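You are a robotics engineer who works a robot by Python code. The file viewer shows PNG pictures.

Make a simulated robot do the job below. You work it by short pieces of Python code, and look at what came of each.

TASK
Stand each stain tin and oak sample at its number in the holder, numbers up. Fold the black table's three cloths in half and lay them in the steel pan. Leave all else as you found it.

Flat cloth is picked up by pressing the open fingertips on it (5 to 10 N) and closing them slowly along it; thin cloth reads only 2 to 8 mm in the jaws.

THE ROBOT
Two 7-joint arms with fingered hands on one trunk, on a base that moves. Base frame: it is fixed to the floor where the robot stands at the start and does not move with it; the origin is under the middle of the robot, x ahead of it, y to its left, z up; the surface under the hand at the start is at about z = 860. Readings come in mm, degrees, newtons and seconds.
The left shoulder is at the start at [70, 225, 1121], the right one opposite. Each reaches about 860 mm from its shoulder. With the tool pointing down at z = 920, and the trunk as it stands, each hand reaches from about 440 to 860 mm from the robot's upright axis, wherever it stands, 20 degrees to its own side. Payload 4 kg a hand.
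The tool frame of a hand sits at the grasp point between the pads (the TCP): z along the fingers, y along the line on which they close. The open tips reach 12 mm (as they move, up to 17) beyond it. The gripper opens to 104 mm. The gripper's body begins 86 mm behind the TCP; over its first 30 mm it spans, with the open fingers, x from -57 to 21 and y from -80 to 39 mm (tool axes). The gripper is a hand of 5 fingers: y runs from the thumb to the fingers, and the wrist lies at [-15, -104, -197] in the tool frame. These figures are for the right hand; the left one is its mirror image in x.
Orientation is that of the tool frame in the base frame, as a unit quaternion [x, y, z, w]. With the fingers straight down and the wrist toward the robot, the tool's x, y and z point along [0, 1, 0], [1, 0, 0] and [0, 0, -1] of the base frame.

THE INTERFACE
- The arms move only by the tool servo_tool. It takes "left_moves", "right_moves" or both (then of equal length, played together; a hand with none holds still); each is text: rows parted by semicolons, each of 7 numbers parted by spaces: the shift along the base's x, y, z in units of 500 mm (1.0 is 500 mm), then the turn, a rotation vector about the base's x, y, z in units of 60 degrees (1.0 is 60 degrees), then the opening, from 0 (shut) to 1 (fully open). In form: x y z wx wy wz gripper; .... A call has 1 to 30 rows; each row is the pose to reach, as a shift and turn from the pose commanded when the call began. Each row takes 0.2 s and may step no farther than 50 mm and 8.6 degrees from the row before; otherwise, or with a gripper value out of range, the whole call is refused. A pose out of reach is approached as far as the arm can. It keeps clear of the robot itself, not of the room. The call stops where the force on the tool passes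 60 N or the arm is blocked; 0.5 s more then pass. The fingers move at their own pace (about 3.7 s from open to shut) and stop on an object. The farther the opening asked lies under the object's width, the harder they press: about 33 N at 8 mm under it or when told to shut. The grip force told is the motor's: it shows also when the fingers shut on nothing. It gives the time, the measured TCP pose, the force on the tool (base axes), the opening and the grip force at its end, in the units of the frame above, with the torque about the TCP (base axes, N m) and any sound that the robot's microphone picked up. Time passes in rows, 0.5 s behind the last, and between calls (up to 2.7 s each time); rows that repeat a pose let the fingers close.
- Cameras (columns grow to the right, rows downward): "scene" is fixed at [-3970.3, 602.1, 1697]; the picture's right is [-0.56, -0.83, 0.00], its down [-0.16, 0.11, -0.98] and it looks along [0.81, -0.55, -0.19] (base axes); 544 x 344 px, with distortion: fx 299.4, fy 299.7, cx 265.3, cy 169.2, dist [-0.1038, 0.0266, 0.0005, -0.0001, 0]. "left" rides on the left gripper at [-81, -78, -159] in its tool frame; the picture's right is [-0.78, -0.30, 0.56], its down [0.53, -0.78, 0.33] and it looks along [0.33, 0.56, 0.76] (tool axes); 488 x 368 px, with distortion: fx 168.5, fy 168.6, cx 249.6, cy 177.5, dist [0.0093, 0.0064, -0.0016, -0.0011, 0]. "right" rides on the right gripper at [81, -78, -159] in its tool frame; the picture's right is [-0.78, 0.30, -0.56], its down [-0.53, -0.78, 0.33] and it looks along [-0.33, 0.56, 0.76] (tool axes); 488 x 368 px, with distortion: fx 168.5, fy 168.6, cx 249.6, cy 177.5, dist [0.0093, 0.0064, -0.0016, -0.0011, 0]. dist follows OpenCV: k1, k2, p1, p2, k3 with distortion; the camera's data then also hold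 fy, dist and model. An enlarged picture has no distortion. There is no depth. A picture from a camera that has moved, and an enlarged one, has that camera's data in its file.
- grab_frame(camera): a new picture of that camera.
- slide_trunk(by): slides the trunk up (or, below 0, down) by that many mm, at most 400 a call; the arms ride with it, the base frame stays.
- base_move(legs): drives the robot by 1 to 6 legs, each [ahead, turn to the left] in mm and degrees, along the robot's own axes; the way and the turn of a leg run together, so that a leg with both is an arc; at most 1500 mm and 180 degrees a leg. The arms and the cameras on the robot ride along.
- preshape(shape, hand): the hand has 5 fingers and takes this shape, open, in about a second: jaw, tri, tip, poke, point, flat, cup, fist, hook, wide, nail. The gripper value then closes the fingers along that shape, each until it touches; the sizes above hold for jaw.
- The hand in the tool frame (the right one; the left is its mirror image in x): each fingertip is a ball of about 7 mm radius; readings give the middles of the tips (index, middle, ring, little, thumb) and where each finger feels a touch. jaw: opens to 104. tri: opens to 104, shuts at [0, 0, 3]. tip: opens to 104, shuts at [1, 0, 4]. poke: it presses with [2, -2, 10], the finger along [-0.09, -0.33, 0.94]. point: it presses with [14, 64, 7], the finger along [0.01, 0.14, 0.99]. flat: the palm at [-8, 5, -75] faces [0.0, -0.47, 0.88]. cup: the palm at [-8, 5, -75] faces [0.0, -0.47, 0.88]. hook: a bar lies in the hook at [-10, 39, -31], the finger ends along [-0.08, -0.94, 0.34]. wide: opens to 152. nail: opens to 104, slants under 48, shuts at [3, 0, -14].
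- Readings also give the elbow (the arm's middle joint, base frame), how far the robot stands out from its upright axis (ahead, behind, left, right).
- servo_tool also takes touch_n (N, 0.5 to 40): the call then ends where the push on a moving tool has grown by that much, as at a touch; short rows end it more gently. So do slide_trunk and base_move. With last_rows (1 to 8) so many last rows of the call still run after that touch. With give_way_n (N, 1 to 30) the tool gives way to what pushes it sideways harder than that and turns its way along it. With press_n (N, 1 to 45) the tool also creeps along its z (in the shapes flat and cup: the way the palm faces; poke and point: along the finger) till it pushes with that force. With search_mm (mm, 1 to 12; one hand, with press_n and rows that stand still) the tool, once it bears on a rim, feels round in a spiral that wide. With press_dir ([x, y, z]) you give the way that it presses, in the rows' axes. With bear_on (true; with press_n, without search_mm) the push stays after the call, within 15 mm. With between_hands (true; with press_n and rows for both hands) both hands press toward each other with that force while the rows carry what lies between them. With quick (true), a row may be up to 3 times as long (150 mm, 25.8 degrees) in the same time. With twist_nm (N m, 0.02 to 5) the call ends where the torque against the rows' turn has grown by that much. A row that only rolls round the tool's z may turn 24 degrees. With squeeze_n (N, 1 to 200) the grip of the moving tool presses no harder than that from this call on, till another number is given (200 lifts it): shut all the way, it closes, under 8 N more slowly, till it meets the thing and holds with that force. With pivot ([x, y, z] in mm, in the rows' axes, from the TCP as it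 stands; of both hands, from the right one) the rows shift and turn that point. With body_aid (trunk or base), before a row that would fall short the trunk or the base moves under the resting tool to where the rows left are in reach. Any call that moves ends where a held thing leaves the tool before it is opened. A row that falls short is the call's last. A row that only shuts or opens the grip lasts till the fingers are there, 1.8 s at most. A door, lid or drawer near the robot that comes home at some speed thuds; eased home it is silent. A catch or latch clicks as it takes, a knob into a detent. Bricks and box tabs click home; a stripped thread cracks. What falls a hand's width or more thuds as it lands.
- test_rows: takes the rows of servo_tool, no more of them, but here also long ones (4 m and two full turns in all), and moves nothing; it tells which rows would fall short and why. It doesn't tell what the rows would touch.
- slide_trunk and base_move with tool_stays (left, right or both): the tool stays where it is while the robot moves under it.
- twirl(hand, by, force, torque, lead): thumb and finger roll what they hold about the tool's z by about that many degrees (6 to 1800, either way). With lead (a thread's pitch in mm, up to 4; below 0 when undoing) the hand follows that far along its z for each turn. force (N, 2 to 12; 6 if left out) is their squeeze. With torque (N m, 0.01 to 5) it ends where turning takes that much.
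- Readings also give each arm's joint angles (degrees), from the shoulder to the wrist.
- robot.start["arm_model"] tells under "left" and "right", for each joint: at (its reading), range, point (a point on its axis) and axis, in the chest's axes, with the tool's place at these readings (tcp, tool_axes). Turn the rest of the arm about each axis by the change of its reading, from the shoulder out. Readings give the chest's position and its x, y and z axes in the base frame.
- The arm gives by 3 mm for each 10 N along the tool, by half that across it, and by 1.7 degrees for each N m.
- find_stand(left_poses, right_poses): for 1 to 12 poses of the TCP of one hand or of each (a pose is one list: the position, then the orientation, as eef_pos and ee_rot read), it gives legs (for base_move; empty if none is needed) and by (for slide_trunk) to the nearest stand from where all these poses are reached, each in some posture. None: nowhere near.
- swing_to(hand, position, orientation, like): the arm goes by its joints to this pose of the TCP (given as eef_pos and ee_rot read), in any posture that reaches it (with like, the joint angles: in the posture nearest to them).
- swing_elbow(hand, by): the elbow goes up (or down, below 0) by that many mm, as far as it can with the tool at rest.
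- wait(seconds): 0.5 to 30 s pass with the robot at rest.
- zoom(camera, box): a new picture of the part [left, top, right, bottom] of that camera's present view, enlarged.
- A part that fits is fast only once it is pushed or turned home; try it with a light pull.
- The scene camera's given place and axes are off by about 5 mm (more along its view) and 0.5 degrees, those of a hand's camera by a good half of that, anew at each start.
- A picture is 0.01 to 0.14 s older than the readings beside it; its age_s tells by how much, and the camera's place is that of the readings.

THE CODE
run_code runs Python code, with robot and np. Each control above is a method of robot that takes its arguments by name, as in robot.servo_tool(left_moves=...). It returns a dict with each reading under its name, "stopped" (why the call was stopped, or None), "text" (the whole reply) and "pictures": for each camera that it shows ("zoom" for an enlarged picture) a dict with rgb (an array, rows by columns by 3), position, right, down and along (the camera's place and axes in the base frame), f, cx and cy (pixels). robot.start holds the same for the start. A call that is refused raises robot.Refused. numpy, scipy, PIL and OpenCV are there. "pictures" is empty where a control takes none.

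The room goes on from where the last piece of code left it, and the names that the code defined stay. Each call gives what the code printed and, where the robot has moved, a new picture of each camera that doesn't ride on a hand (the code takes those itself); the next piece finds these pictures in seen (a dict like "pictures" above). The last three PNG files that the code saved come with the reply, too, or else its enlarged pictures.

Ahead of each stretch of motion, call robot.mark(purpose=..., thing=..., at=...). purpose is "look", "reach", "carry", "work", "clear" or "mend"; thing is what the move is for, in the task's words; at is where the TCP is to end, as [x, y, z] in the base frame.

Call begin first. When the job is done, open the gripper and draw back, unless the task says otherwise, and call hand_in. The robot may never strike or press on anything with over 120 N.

Request:
begin()

```text
The code runs in /workdir/runs/start0.
time: 0.0
left_eef_pos: [354.2, 446.0, 1063.3]
left_ee_rot: [0.707, 0.707, -0.001, 0.001]
left_wrist_force: [0.0, 0.0, 0.0]
left_moment: [0.0, 0.0, 0.0]
left_finger_gap: 103.7
left_finger_force: 0.2
left_shape: jaw
left_fingertips: [[-5.6, 57.8, 2.6], [11.1, 59.3, 3.6], [28.1, 59.7, 0.0], [43.2, 57.7, -18.4], [-0.1, -59.1, 1.9]]
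left_joint angles: [-28.2, 73.0, 71.0, 125.8, 87.1, -98.0, 19.8]
left_elbow: [39.0, 546.0, 1049.0]
right_eef_pos: [440.8, 9.0, 1103.4]
right_ee_rot: [0.707, 0.707, -0.001, 0.0]
right_wrist_force: [0.0, 0.0, 0.0]
right_moment: [0.0, 0.0, 0.0]
right_finger_gap: 103.7
right_finger_force: 0.1
right_shape: jaw
right_fingertips: [[6.4, 57.8, 3.5], [-11.4, 58.6, 4.2], [-28.1, 58.4, 0.5], [-42.5, 57.1, -19.7], [0.3, -58.7, 2.0]]
right_joint angles: [118.1, 19.3, -83.9, 112.5, -96.5, 96.1, -87.6]
right_elbow: [350.0, -315.0, 1273.0]
trunk travel left (down, up): [-616.0, 324.0]
robot x, y, heading: [-0.1, 3.0, -0.1]
stands out: [520.0, 270.0, 610.0, 370.0]
chest position: [0.2, 0.2, 1120.8]
chest axes: [[1.0, 0.0, -0.0001], [0.0, 1.0, -0.0002], [0.0001, 0.0002, 1.0]]
at 0 s; pictures: scene
```

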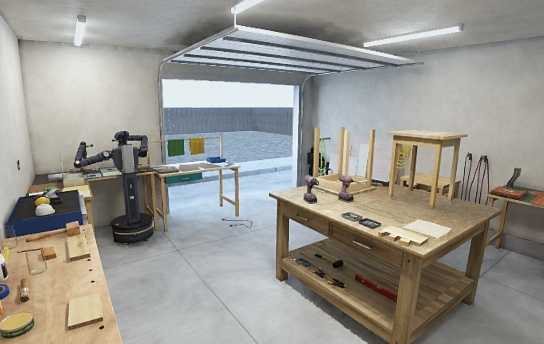

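```python
from PIL import Image
import os
print(robot.start.keys())
print(robot.start['arm_model'])
def save(p,name,scale=1):
    im=Image.fromarray(p['rgb'])
    if scale!=1: im=im.resize((int(im.width*scale),int(im.height*scale)),Image.LANCZOS)
    im.save(name)
L=robot.grab_frame(camera='left'); R=robot.grab_frame(camera='right')
print(L.keys(), L['text'])
print({k:v for k,v in L['pictures']['left'].items() if k!='rgb'})
save(L['pictures']['left'],'l.png',2); save(R['pictures']['right'],'r.png',2)
Z=robot.zoom(camera='scene',box=[10,110,260,260]); print(Z['text']); save(Z['pictures']['zoom'],'z.png')
print(Z['pictures']['zoom']['rgb'].shape)
```

```text
dict_keys(['stopped', 'text', 'time', 'left_eef_pos', 'left_ee_rot', 'left_wrist_force', 'left_moment', 'left_finger_gap', 'left_finger_force', 'left_shape', 'left_fingertips', 'left_joint angles', 'left_elbow', 'right_eef_pos', 'right_ee_rot', 'right_wrist_force', 'right_moment', 'right_finger_gap', 'right_finger_force', 'right_shape', 'right_fingertips', 'right_joint angles', 'right_elbow', 'trunk travel left (down, up)', 'robot x, y, heading', 'stands out', 'chest position', 'chest axes', 'pictures', 'arm_model'])
{'left': {'at': [-28.19, 73.04, 71.0, 125.78, 87.1, -97.99, 19.84], 'range': [[-66.0, 170.0], [-23.0, 147.0], [-147.0, 147.0], [2.0, 144.0], [-164.0, 164.0], [-115.0, 115.0], [-172.0, 172.0]], 'point': [[69.9, 154.8, 0.1], [69.9, 224.8, 0.1], [56.2, 319.5, -25.3], [38.7, 546.0, -71.8], [110.3, 531.4, -1.8], [249.4, 460.7, 139.9], [282.5, 460.7, 96.0]], 'axis': [[0.0, -1.0, -0.0002], [0.8814, 0.0001, -0.4723], [0.1378, -0.9565, 0.257], [0.6863, -0.0948, -0.7211], [-0.6599, 0.3356, -0.6723], [-0.2706, -0.9408, -0.204], [-0.6023, 0.0002, 0.7982]], 'slides': [False, False, False, False, False, False, False],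 'tcp': [353.9, 445.6, -57.2], 'tool_axes': [[-0.0004, 1.0, -0.0006], [1.0, 0.0004, 0.0007], [0.0007, -0.0006, -1.0]]}, 'right': {'at': [118.11, 19.26, -83.93, 112.52, -96.51, 96.11, -87.55], 'range': [[-66.0, 170.0], [-23.0, 147.0], [-147.0, 147.0], [2.0, 144.0], [-164.0, 164.0], [-115.0, 115.0], [-172.0, 172.0]], 'point': [[69.9, -155.2, 0.0], [69.9, -225.2, 0.0], [152.3, -257.9, 44.1], [349.4, -315.3, 151.8], [357.0, -215.7, 167.7], [336.4, -6.2, 180.1], [369.4, -6.3, 136.2]], 'axis': [[0.0, -1.0, -0.0002], [0.4713, 0.0002, -0.882], [0.8326, -0.3299, 0.4448], [-0.4994, -0.1, 0.8606], [-0.0978, 0.9935, 0.0588], [-0.7987, -0.0431, -0.6002], [0.6008, -0.0008, -0.7994]], 'slides': [False, False, False, False, False, False, False], 'tcp': [440.5, 8.6, -17.3], 'tool_axes': [[0.0002, 1.0, -0.0008], [1.0, -0.0002, -0.0013], [-0.0013, -0.0008, -1.0]]}}
dict_keys(['stopped', 'text', 'taken', 'pictures']) taken
{'position': array([ 275.8,  365.6, 1221.2]), 'right': array([-0.2963, -0.7764, -0.5562]), 'down': array([-0.7771,  0.5346, -0.3323]), 'along': array([ 0.5553,  0.3337, -0.7618]), 'f': 168.5, 'cx': 249.6, 'cy': 177.5, 'fy': 168.6, 'dist': array([ 0.0093,  0.0064, -0.0016, -0.0011,  0.    ]), 'model': 'radial', 'age_s': 0.041}
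2.01 times; it has an f, cx and cy of its own
(346, 544, 3)
at 0 s; pictures: l.png, r.png, z.png
```

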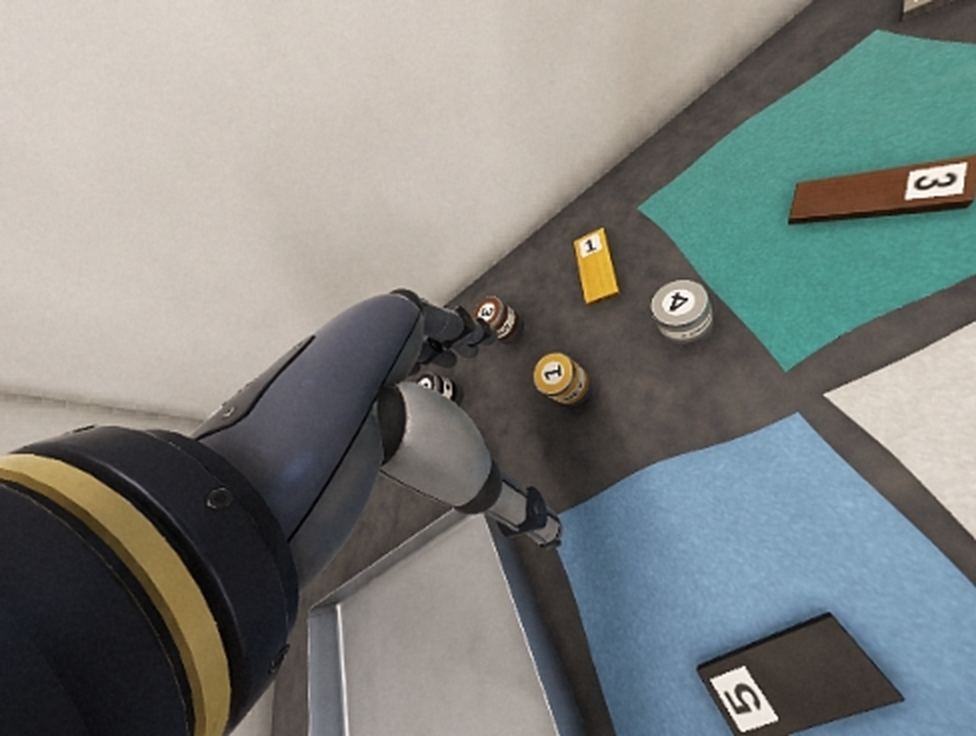

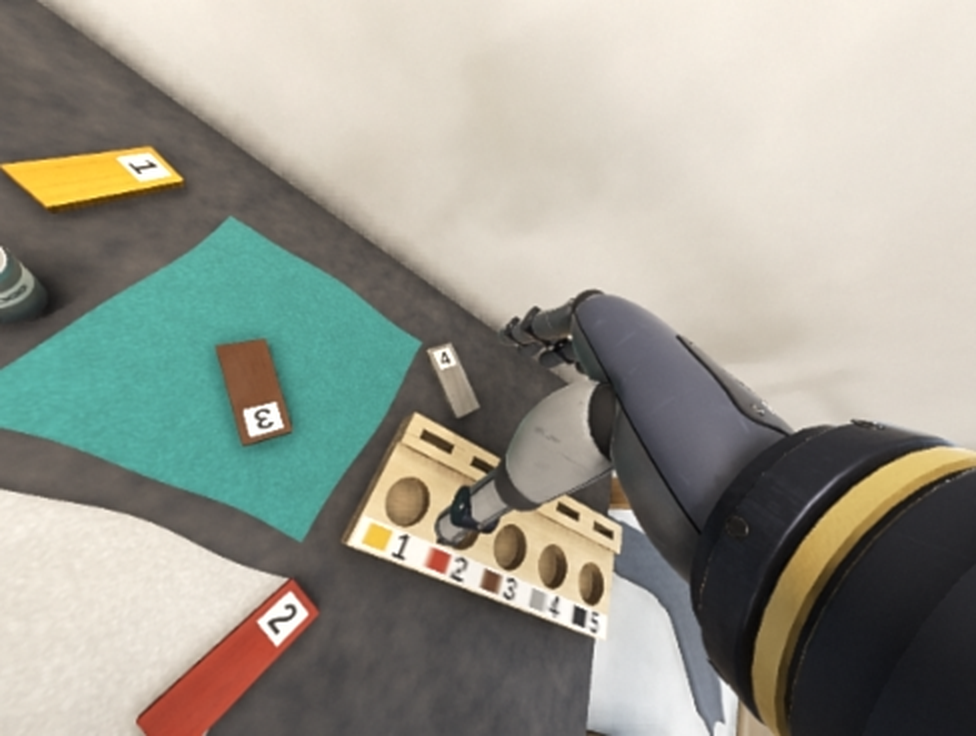

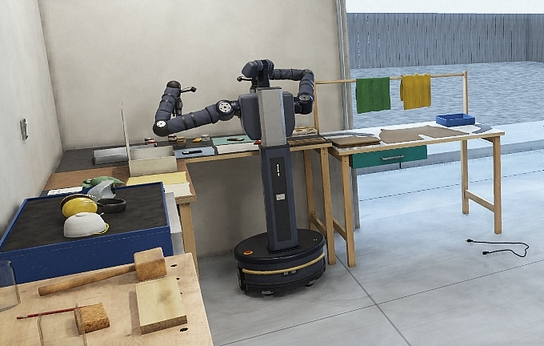

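```python
import cv2
from scipy.spatial.transform import Rotation as Rot
def proj(p,P):
    P=np.asarray(P,float); d=P-p['position']
    x=d@p['right']; y=d@p['down']; z=d@p['along']
    z=np.where(z>1e-3,z,np.nan)
    x=x/z;y=y/z
    if 'dist' in p and p['dist'] is not None:
        k1,k2,p1,p2,k3=p['dist']; r2=x*x+y*y
        f=1+k1*r2+k2*r2*r2+k3*r2**3
        x,y=x*f+2*p1*x*y+p2*(r2+2*x*x), y*f+p1*(r2+2*y*y)+2*p2*x*y
    return np.stack([p['f']*x+p['cx'],p.get('fy',p['f'])*y+p['cy']],-1)
def ray(p,u,v):
    K=np.array([[p['f'],0,p['cx']],[0,p.get('fy',p['f']),p['cy']],[0,0,1]])
    d=np.asarray(p['dist'],float) if 'dist' in p else np.zeros(5)
    x,y=cv2.undistortPoints(np.array([[[u,v]]],float),K,d)[0,0]
    r=x*p['right']+y*p['down']+p['along']; return r/np.linalg.norm(r)
def onz(p,u,v,z):
    r=ray(p,u,v); return p['position']+r*(z-p['position'][2])/r[2]
def tri(obs):
    A=np.zeros((3,3));b=np.zeros(3)
    for p,u,v in obs:
        r=ray(p,u,v);M=np.eye(3)-np.outer(r,r);A+=M;b+=M@p['position']
    X=np.linalg.solve(A,b)
    return X,[float(np.linalg.norm(np.cross(X-p['position'],ray(p,u,v)))) for p,u,v in obs]
from PIL import ImageDraw
def top(p,z,xr,yr,s=1.0,grid=50,name=None):
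    # image: up = +x, left = +y
    xs=np.arange(xr[1],xr[0],-1/s); ys=np.arange(yr[1],yr[0],-1/s)
    X,Y=np.meshgrid(xs,ys,indexing='ij')
    uv=proj(p,np.stack([X,Y,np.full_like(X,z)],-1))
    uv=np.nan_to_num(uv,nan=-10).astype(np.float32)
    im=cv2.remap(p['rgb'],uv[...,0],uv[...,1],cv2.INTER_CUBIC)
    im=Image.fromarray(im)
    if grid:
        d=ImageDraw.Draw(im,'RGBA')
        for x in range(int(np.ceil(xr[0]/grid))*grid,int(xr[1])+1,grid):
            d.line([(0,(xr[1]-x)*s),(im.width,(xr[1]-x)*s)],fill=(255,255,0,70)); d.text((2,(xr[1]-x)*s),str(x),fill=(255,0,0,255))
        for y in range(int(np.ceil(yr[0]/grid))*grid,int(yr[1])+1,grid):
            d.line([((yr[1]-y)*s,0),((yr[1]-y)*s,im.height)],fill=(255,255,0,70)); d.text(((yr[1]-y)*s+2,2),str(y),fill=(255,0,0,255))
    if name: im.save(name)
    return im
L0=L['pictures']['left'];R0=R['pictures']['right']
top(L0,860,(100,900),(-500,900),1,name='tl.png'); top(R0,860,(100,900),(-500,900),1,name='tr.png')
Z=robot.zoom(camera='scene',box=[25,150,185,200]); print(Z['text']); save(Z['pictures']['zoom'],'z.png',2)
```

```text
3.10 times; it has an f, cx and cy of its own
at 0 s; pictures: tl.png, tr.png, z.png
```

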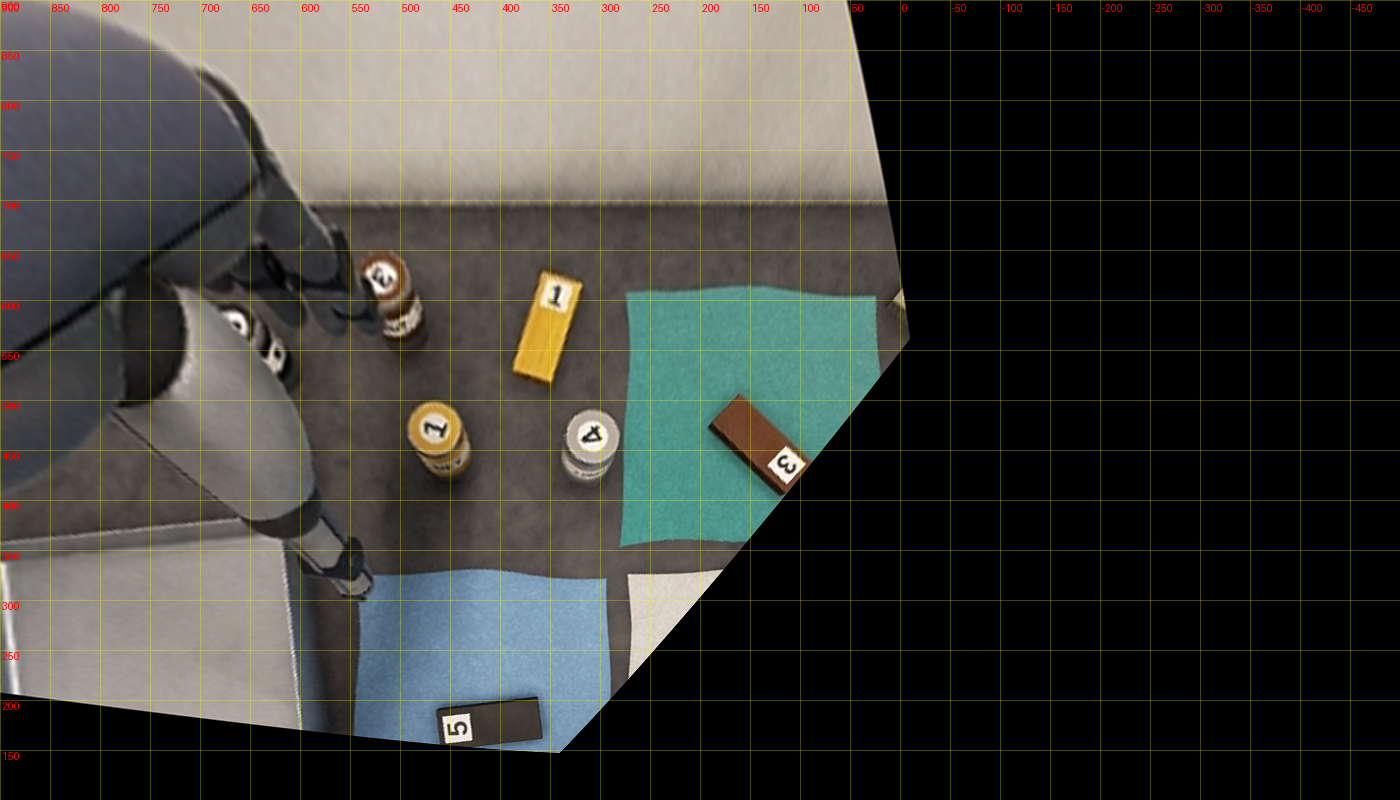

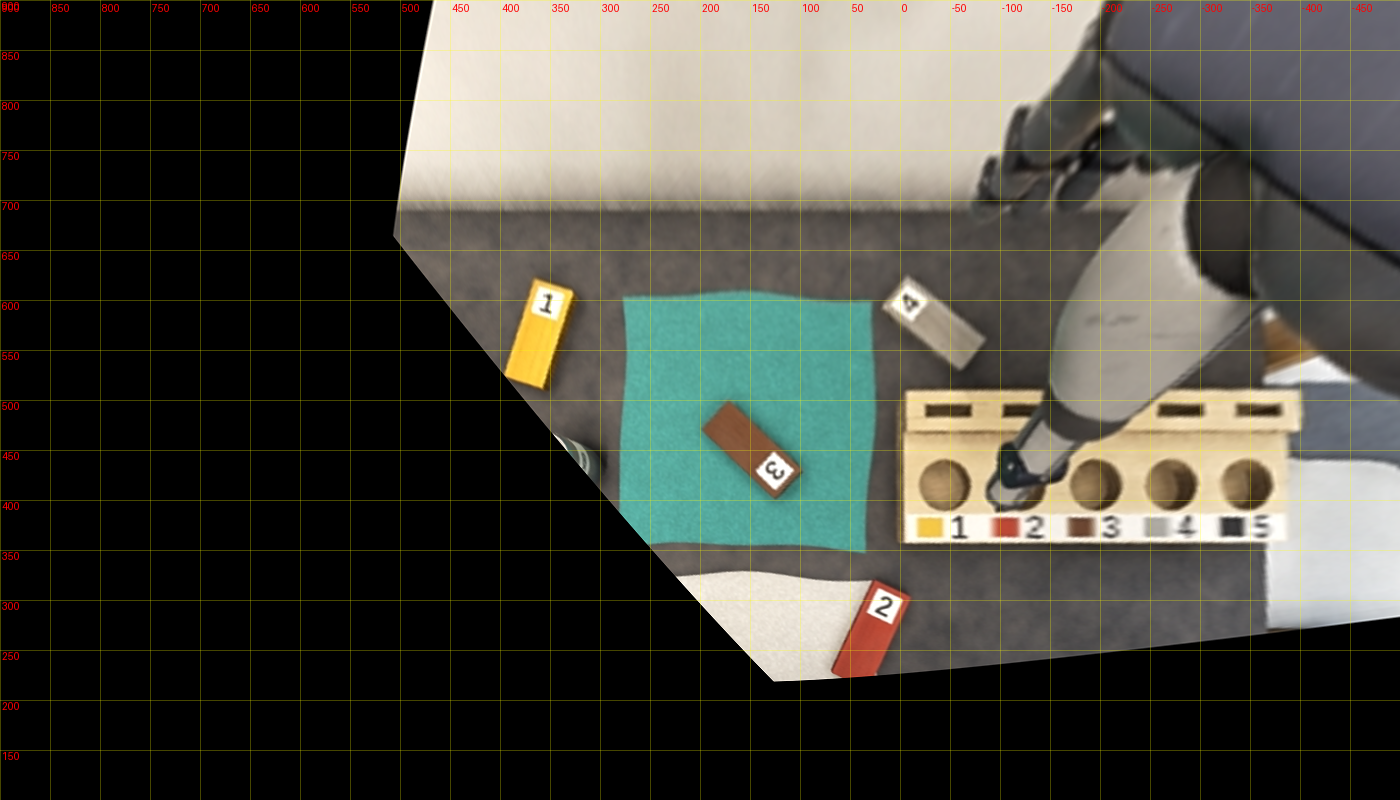

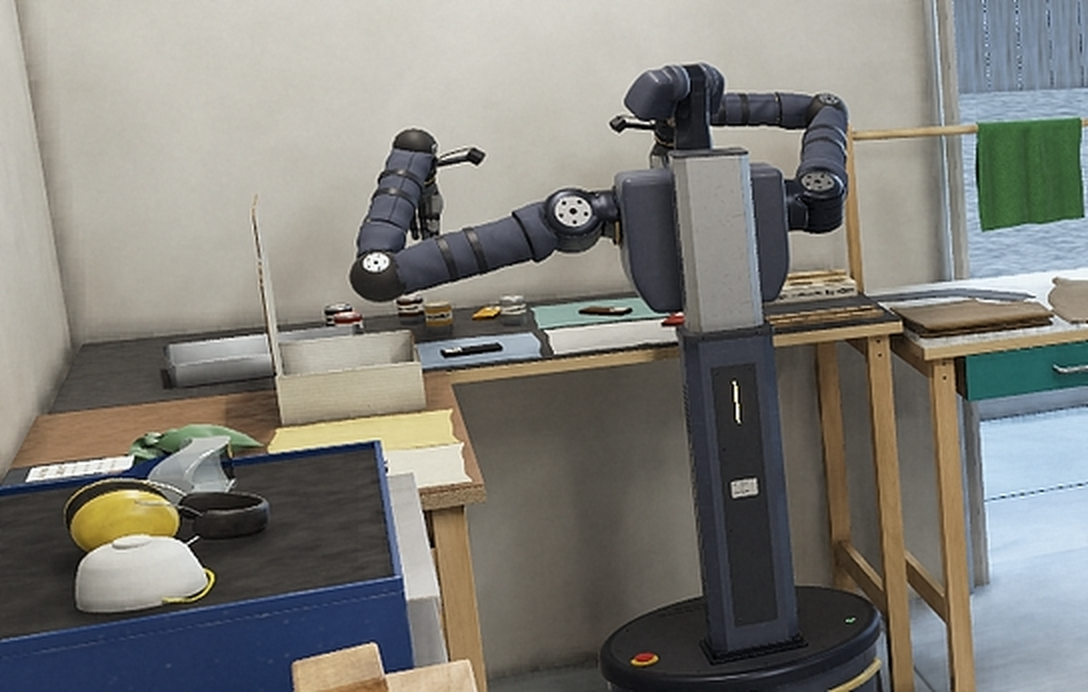

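```python
S=[]
for i,b in enumerate([[25,165,85,203],[60,155,120,193],[115,150,175,188]]):
    Z=robot.zoom(camera='scene',box=b); print(Z['text']); save(Z['pictures']['zoom'],f'z{i}.png',2); S.append(Z['pictures']['zoom'])
```

```text
7.87 times; it has an f, cx and cy of its own
8.17 times; it has an f, cx and cy of its own
8.61 times; it has an f, cx and cy of its own
at 0 s; pictures: z0.png, z1.png, z2.png
```

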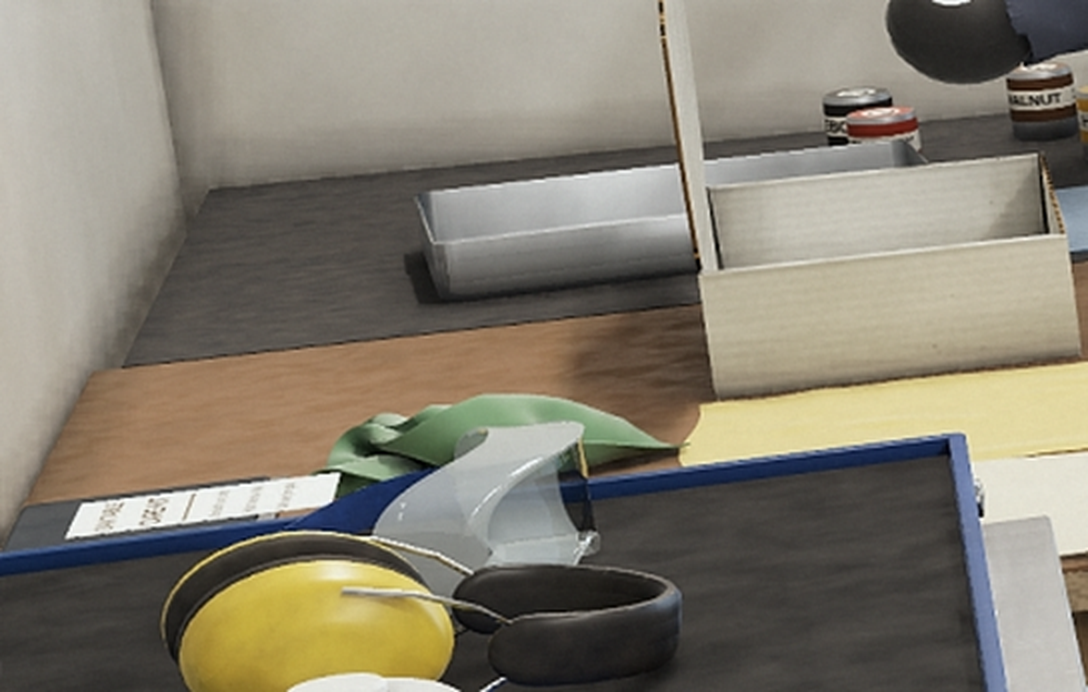

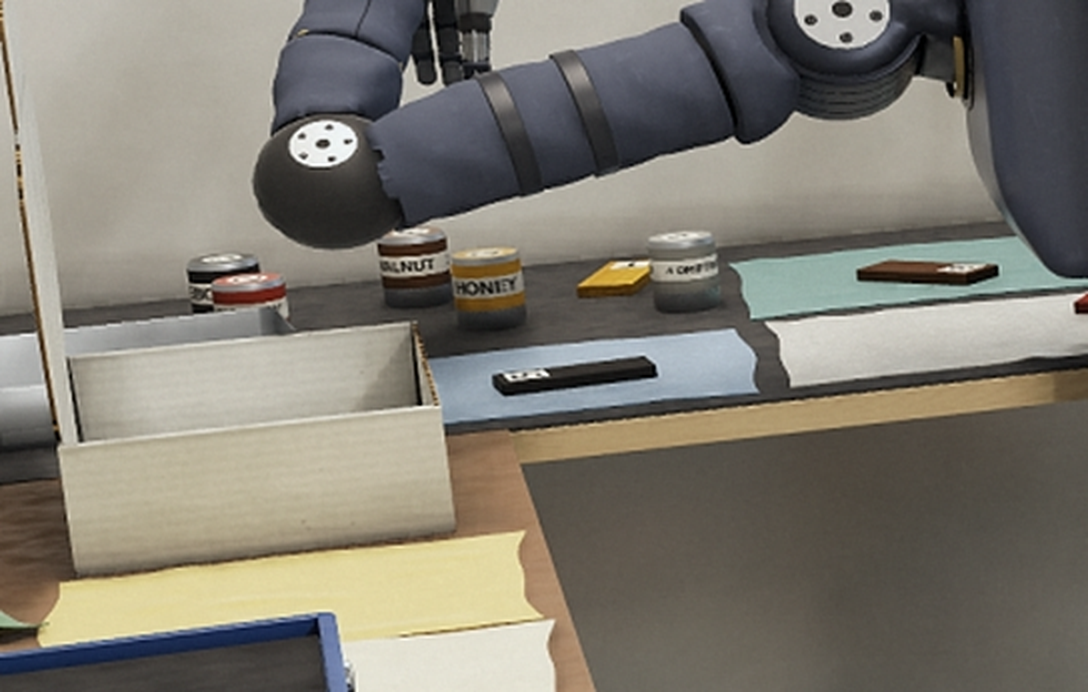

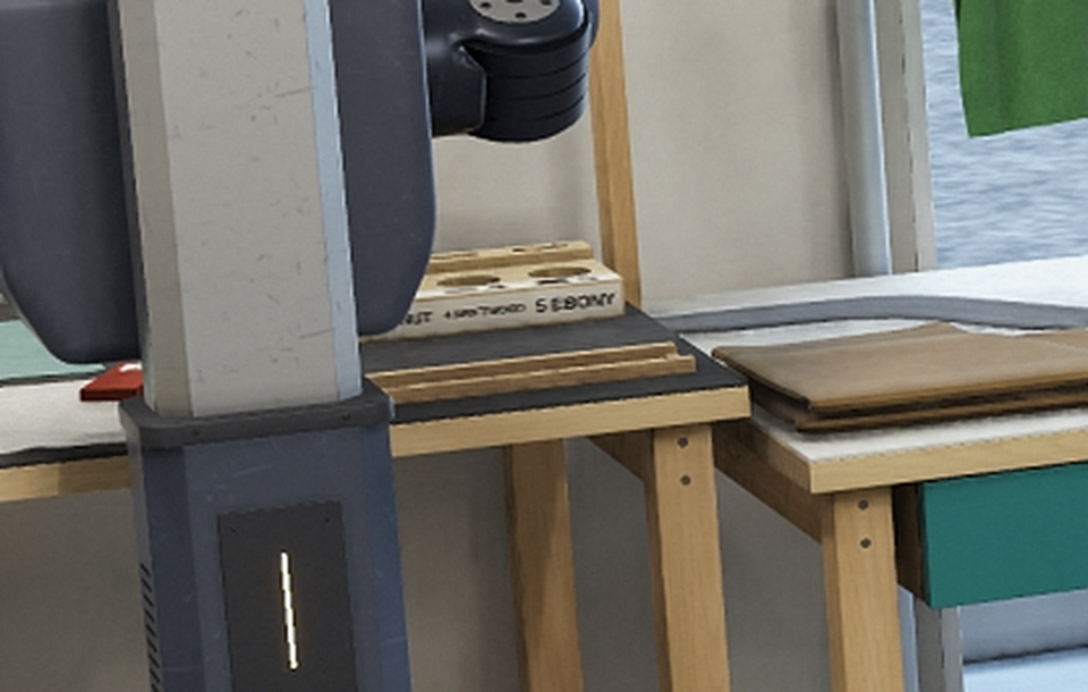

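```python
for nm,p,pts in [('z0',S[0],[(210,188),(120,370),(450,298),(690,272),(415,197),(437,243),(905,141),(700,270),(712,398),(1080,357),(90,372)]),
                 ('z1',S[1],[(515,432),(1080,372),(760,393),(790,387),(735,329),(497,392),(655,376),(455,530),(75,572),(600,690)]),
                 ('z2',S[2],[(745,383),(395,425),(695,372),(395,405),(673,352),(622,316),(370,340),(810,462)])]:
    for u,v in pts: print(nm,(u,v),onz(p,u/2,v/2,860).round())
ZL=[]
for i,(c,b) in enumerate([('left',[190,90,390,240]),('right',[160,160,330,330]),('left',[140,220,488,368])]):
    Z=robot.zoom(camera=c,box=b); print(Z['text']); save(Z['pictures']['zoom'],f'z{i}.png',2); ZL.append(Z['pictures']['zoom'])
```

```text
z0 (210, 188) [1033. 1067.  860.]
z0 (120, 370) [ 288. 1063.  860.]
z0 (450, 298) [428. 881. 860.]
z0 (690, 272) [430. 732. 860.]
z0 (415, 197) [891. 923. 860.]
z0 (437, 243) [667. 899. 860.]
z0 (905, 141) [937. 580. 860.]
z0 (700, 270) [434. 725. 860.]
z0 (712, 398) [-44. 715. 860.]
z0 (1080, 357) [-53. 497. 860.]
z0 (90, 372) [ 293. 1080.  860.]
z1 (515, 432) [281. 442. 860.]
z1 (1080, 372) [273.  56. 860.]
z1 (760, 393) [330. 275. 860.]
z1 (790, 387) [341. 253. 860.]
z1 (735, 329) [618. 266. 860.]
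z1 (497, 392) [450. 444. 860.]
z1 (655, 376) [447. 337. 860.]
z1 (455, 530) [-46. 496. 860.]
z1 (75, 572) [-36. 714. 860.]
z1 (600, 690) [-564.  446.  860.]
z2 (745, 383) [ 304. -436.  860.]
z2 (395, 425) [ 288. -166.  860.]
z2 (695, 372) [ 374. -414.  860.]
z2 (395, 405) [ 371. -183.  860.]
z2 (673, 352) [ 472. -421.  860.]
z2 (622, 316) [ 665. -425.  860.]
z2 (370, 340) [ 672. -222.  860.]
z2 (810, 462) [ -33. -397.  860.]
2.45 times; it has an f, cx and cy of its own
2.21 times; it has an f, cx and cy of its own
1.44 times; it has an f, cx and cy of its own
at 0 s; pictures: z0.png, z1.png, z2.png
```

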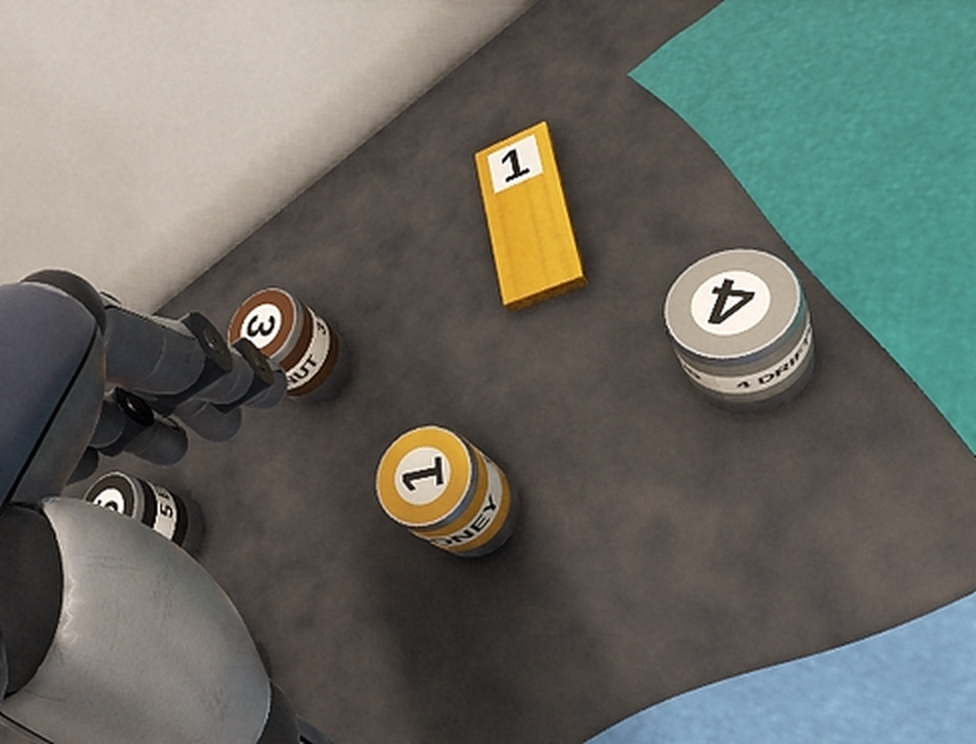

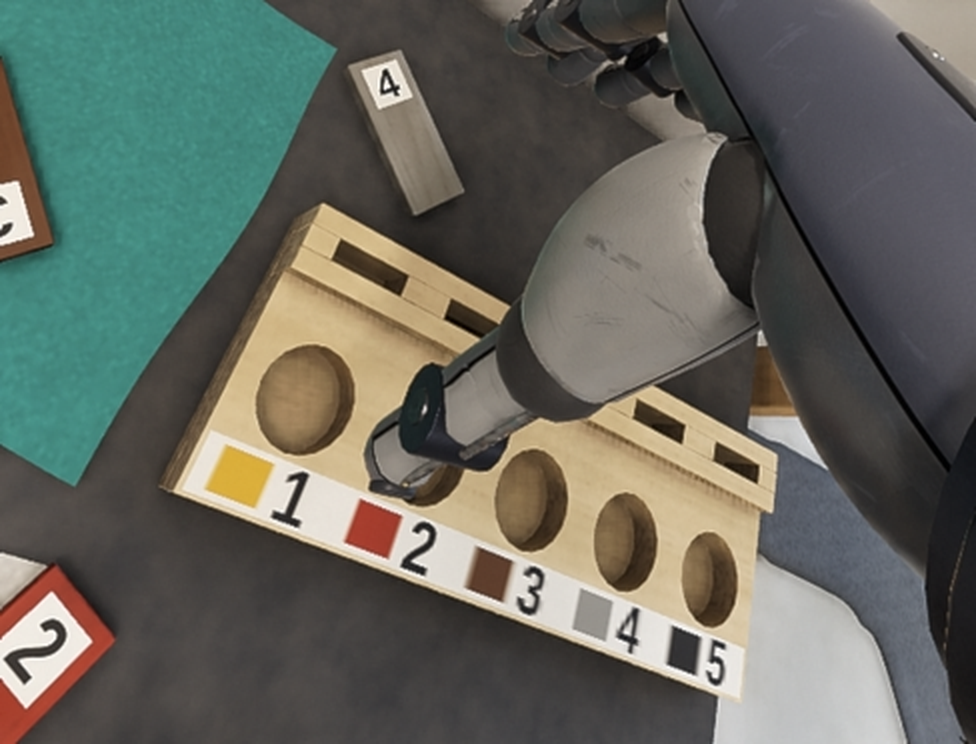

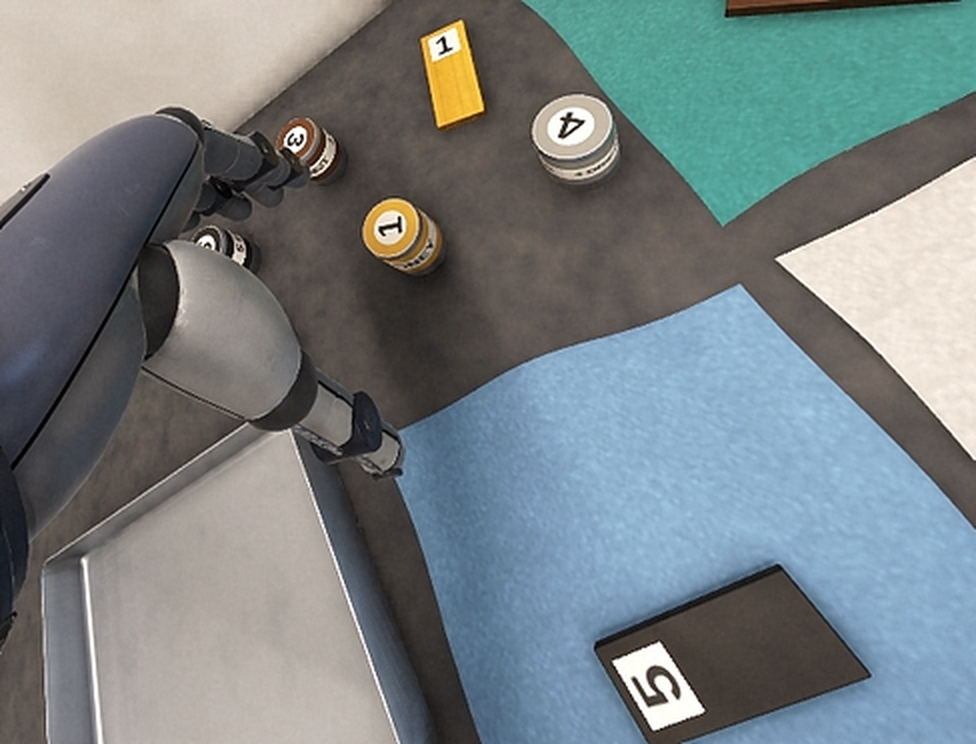

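```python
from scipy.optimize import least_squares
# points from hand cameras (2x pictures)
print('green far-left', tri([(L0,638/2,209/2),(R0,231/2,216/2)]))
P={}
P['blue_fr']=onz(L0,799/2,413/2,861);P['white_fl']=onz(L0,823/2,395/2,861);P['green_nl']=onz(L0,786/2,372/2,861);P['green_fl']=onz(L0,638/2,209/2,861)
print(P)
cor=[(S[1],735,329,P['blue_fr']),(S[1],765,324,P['white_fl']),(S[1],750,320,P['green_nl']),(S[1],730,264,P['green_fl'])]
for p,u,v,X in cor: print(u,v,proj(p,X)*2)
for X in [[39,546,1049],[70,225,1121]]: print(proj(S[1],np.array(X))*2)
def adj(p,w):
    q=dict(p);Rm=Rot.from_rotvec(w).as_matrix()
    for k in ['right','down','along']: q[k]=Rm@p[k]
    return q
cor2=cor+[(S[1],328,180,np.array([39,546,1049.]))]
res=least_squares(lambda w:np.concatenate([proj(adj(p,w),X)*2-[u,v] for p,u,v,X in cor2]+[w*100]),np.zeros(3))
print(np.degrees(res.x),res.fun.round(1)); WS=res.x
SA=[adj(s,WS) for s in S]
for nm,p,pts in [('z0',SA[0],[(210,188),(120,370),(450,298),(690,272),(700,270),(712,398),(1080,357),(90,372)]),
                 ('z1',SA[1],[(515,432),(1080,372),(760,393),(790,387),(735,329),(497,392),(655,376),(455,530),(75,572),(600,690)]),
                 ('z2',SA[2],[(745,383),(395,425),(695,372),(395,405),(673,352),(622,316),(370,340),(810,462)])]:
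    for u,v in pts: print(nm,(u,v),onz(p,u/2,v/2,860).round())
```

```text
green far-left (array([601.2556715 , 274.60154648, 862.63259188]), [0.19854222121469794, 0.198542221214479])
{'blue_fr': array([319.91832009, 294.20555721, 861.        ]), 'white_fl': array([324.8869367 , 273.22337122, 861.        ]), 'green_nl': array([352.27165073, 280.48457274, 861.        ]), 'green_fl': array([602.48307269, 274.15295059, 861.        ])}
735 329 [732.62185059 396.97416517]
765 324 [762.61297892 392.48937932]
750 320 [748.31028971 387.33313204]
730 264 [724.98851652 332.02792711]
[331.55543537 251.2904569 ]
[836.4046074  101.35757372]
[0.23172065 0.67592674 0.04932255] [-0.7 -0.4 -0.8  0.2 -0.1 -1.  -3.6 -0.4  4.8  1.6  0.4  1.2  0.1]
z0 (210, 188) [ 704. 1045.  860.]
z0 (120, 370) [  46. 1045.  860.]
z0 (450, 298) [167. 872. 860.]
z0 (690, 272) [166. 731. 860.]
z0 (700, 270) [170. 725. 860.]
z0 (712, 398) [-258.  716.  860.]
z0 (1080, 357) [-269.  509.  860.]
z0 (90, 372) [  51. 1061.  860.]
z1 (515, 432) [ 29. 458. 860.]
z1 (1080, 372) [ 14.  95. 860.]
z1 (760, 393) [ 69. 300. 860.]
z1 (790, 387) [ 78. 280. 860.]
z1 (735, 329) [323. 293. 860.]
z1 (497, 392) [179. 460. 860.]
z1 (655, 376) [174. 359. 860.]
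z1 (455, 530) [-262.  508.  860.]
z1 (75, 572) [-250.  714.  860.]
z1 (600, 690) [-732.  459.  860.]
z2 (745, 383) [  33. -366.  860.]
z2 (395, 425) [  25. -114.  860.]
z2 (695, 372) [  96. -344.  860.]
z2 (395, 405) [  97. -128.  860.]
z2 (673, 352) [ 183. -349.  860.]
z2 (622, 316) [ 353. -351.  860.]
z2 (370, 340) [ 362. -161.  860.]
z2 (810, 462) [-266. -334.  860.]
at 0 s; pictures: none, as the robot has not moved
```

```python
# tin tops: left zoom + scene zoom
for nm,a,b in [('tin4',(732,303),(682,237)),('tin1',(425,476),(486,255)),('tin3',(262,327),(413,233)),('tin5',(103,510),(222,262))]:
    print(nm,tri([(ZL[0],a[0]/2,a[1]/2),(SA[1],b[0]/2,b[1]/2)]))
for z in (905,910,915): print('tin2',z,onz(SA[1],249/2,282/2,z))
# pan rim
print('pan',tri([(ZL[2],43/2,563/2),(SA[0],415/2,197/2)]))
# holder corners
print('holder fr',tri([(ZL[1],740/2,700/2),(SA[2],622/2,279/2)]))
print('holder back r',tri([(ZL[1],778/2,455/2),(SA[2],583/2,239/2)]))
print('holder slot bar front r',tri([(ZL[1],773/2,512/2),(SA[2],592/2,246/2)]))
# box
for u,v in [(700,270),(1066,236),(1043,155),(707,186)]:
    print('box',[onz(SA[0],u/2,v/2,z).round() for z in (930,940,950)])
top(ZL[1],888,(330,640),(-390,50),3,grid=20,name='a.png')
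top(ZL[0],910,(380,680),(250,680),3,grid=20,name='b.png')
top(L0,900,(150,420),(520,900),3,grid=20,name='c.png')
```

```text
tin4 (array([432.75417739, 315.34294069, 916.83956275]), [0.7703234831602618, 0.7703234831602034])
tin1 (array([438.98814178, 447.80273437, 916.6469998 ]), [0.6574252172160446, 0.6574252172162143])
tin3 (array([562.75548808, 491.11876738, 918.37323419]), [1.3094768071326017, 1.3094768071325922])
tin5 (array([525.28463339, 618.90093605, 916.9569955 ]), [2.173195047231532, 2.17319504723162])
tin2 905 [484.61347701 601.8642428  905.        ]
tin2 910 [456.48902324 601.86573117 910.        ]
tin2 915 [428.36456947 601.86721953 915.        ]
pan (array([340.34068766, 894.13012117, 903.57191338]), [0.044920304184999135, 0.04492030418501264])
holder fr (array([ 360.0326797 , -354.27370005,  888.4917352 ]), [0.6685078699620461, 0.668507869962045])
holder back r (array([ 495.54824694, -355.31601345,  899.65415534]), [1.4362060482566932, 1.4362060482566616])
holder slot bar front r (array([ 460.68721406, -354.74615497,  899.64299908]), [0.9783438094533385, 0.9783438094532496])
box [array([-176.,  715.,  930.]), array([-226.,  713.,  940.]), array([-275.,  712.,  950.])]
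box [array([-197.,  507.,  930.]), array([-246.,  508.,  940.]), array([-296.,  509.,  950.])]
box [array([113., 507., 930.]), array([ 60., 508., 940.]), array([  6., 509., 950.])]
box [array([125., 712., 930.]), array([ 72., 711., 940.]), array([ 18., 709., 950.])]
at 0 s; pictures: a.png, b.png, c.png
```

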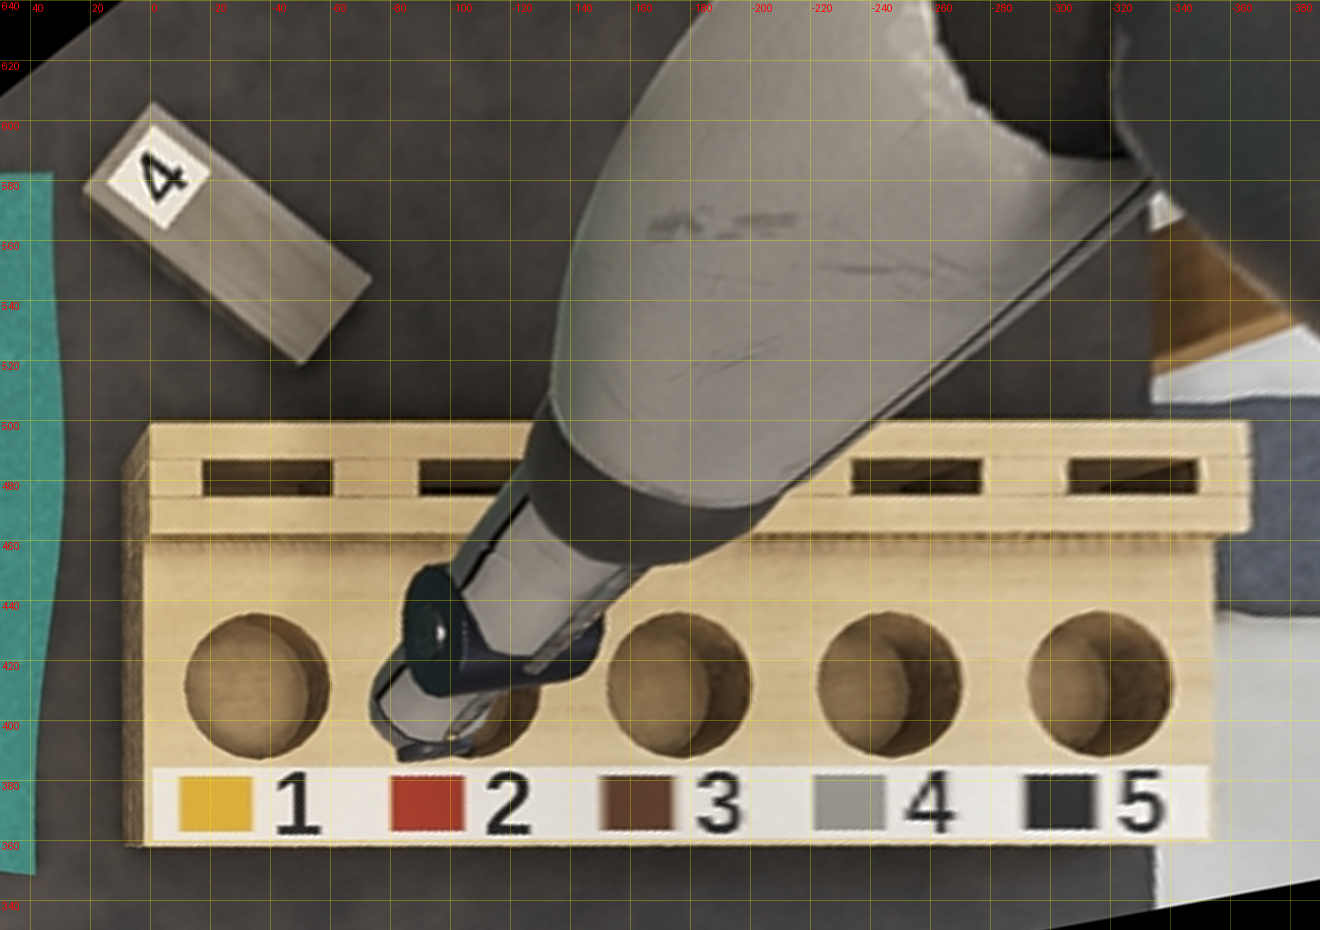

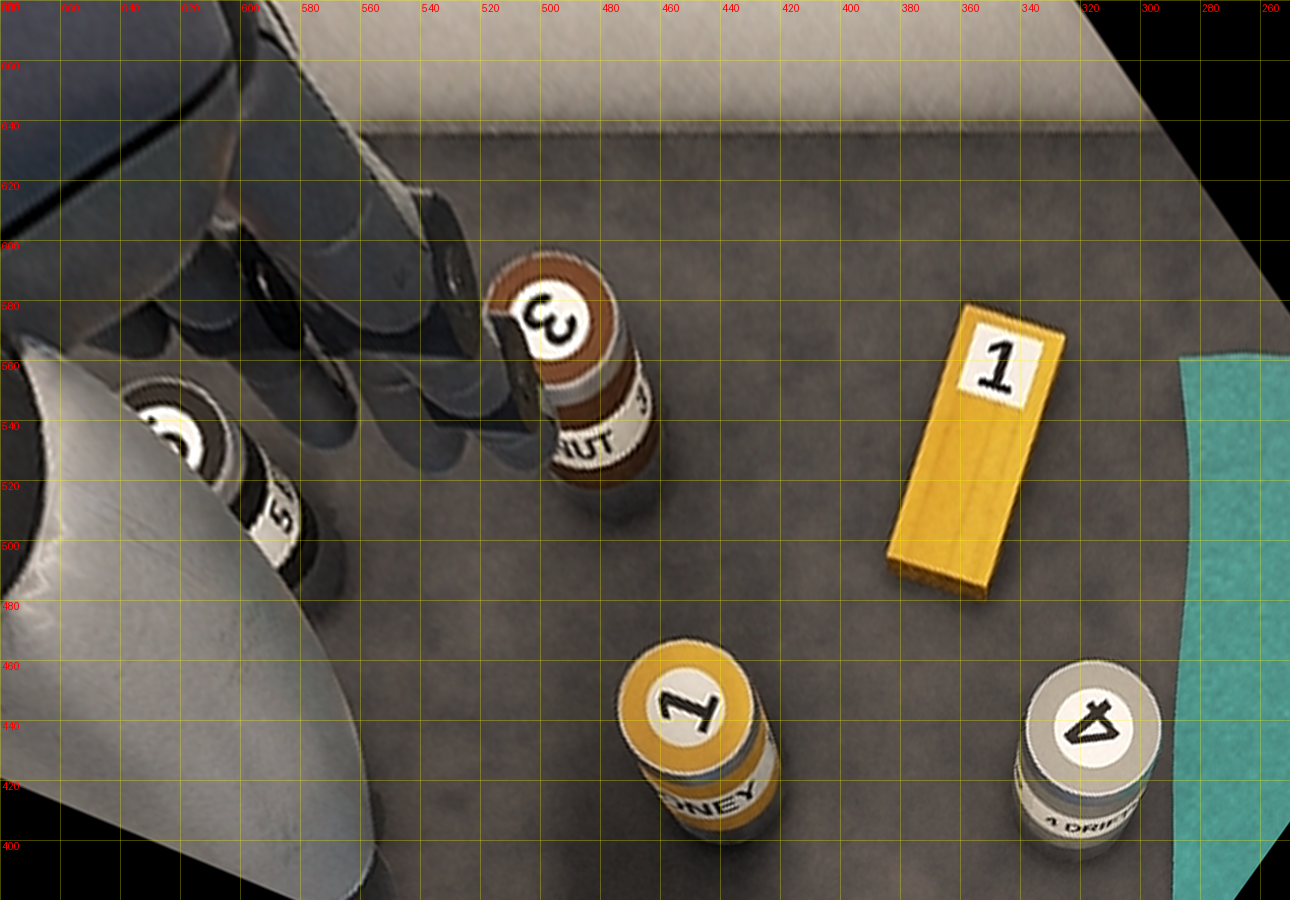

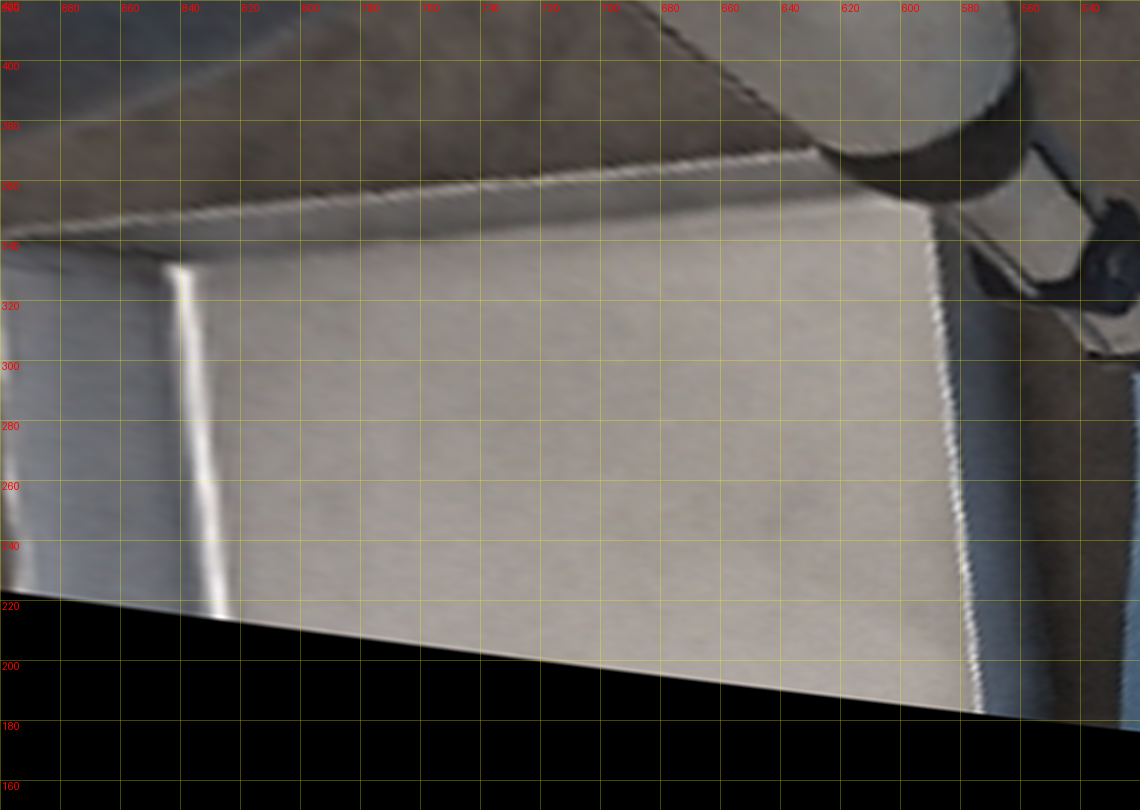

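```python
Z=robot.zoom(camera='scene',box=[50,150,190,250]); ZA=adj(Z['pictures']['zoom'],WS); save(ZA,'z0.png',2)
for nm,(u,v) in [('near-left',(437,243)),('far-right',(905,141)),('far-left',(415,197))]: print(nm,onz(SA[0],u/2,v/2,904).round())
# lid top
def onx(p,u,v,x):
    r=ray(p,u,v); return p['position']+r*(x-p['position'][0])/r[0]
print('lid',onx(SA[1],3/2,20/2,-255), onx(SA[0],660/2,2/2,-255))
Z=robot.zoom(camera='scene',box=[45,140,105,190]); ZB=adj(Z['pictures']['zoom'],WS); save(ZB,'z1.png',2)
print(ZA['rgb'].shape,ZB['rgb'].shape)
```

```text
near-left [150. 873. 904.]
far-right [369. 590. 904.]
far-left [338. 894. 904.]
lid [-255.          709.78822016 1215.63368151] [-255.          712.83172828 1124.97259724]
(346, 544, 3) (346, 544, 3)
at 0 s; pictures: z0.png, z1.png
```

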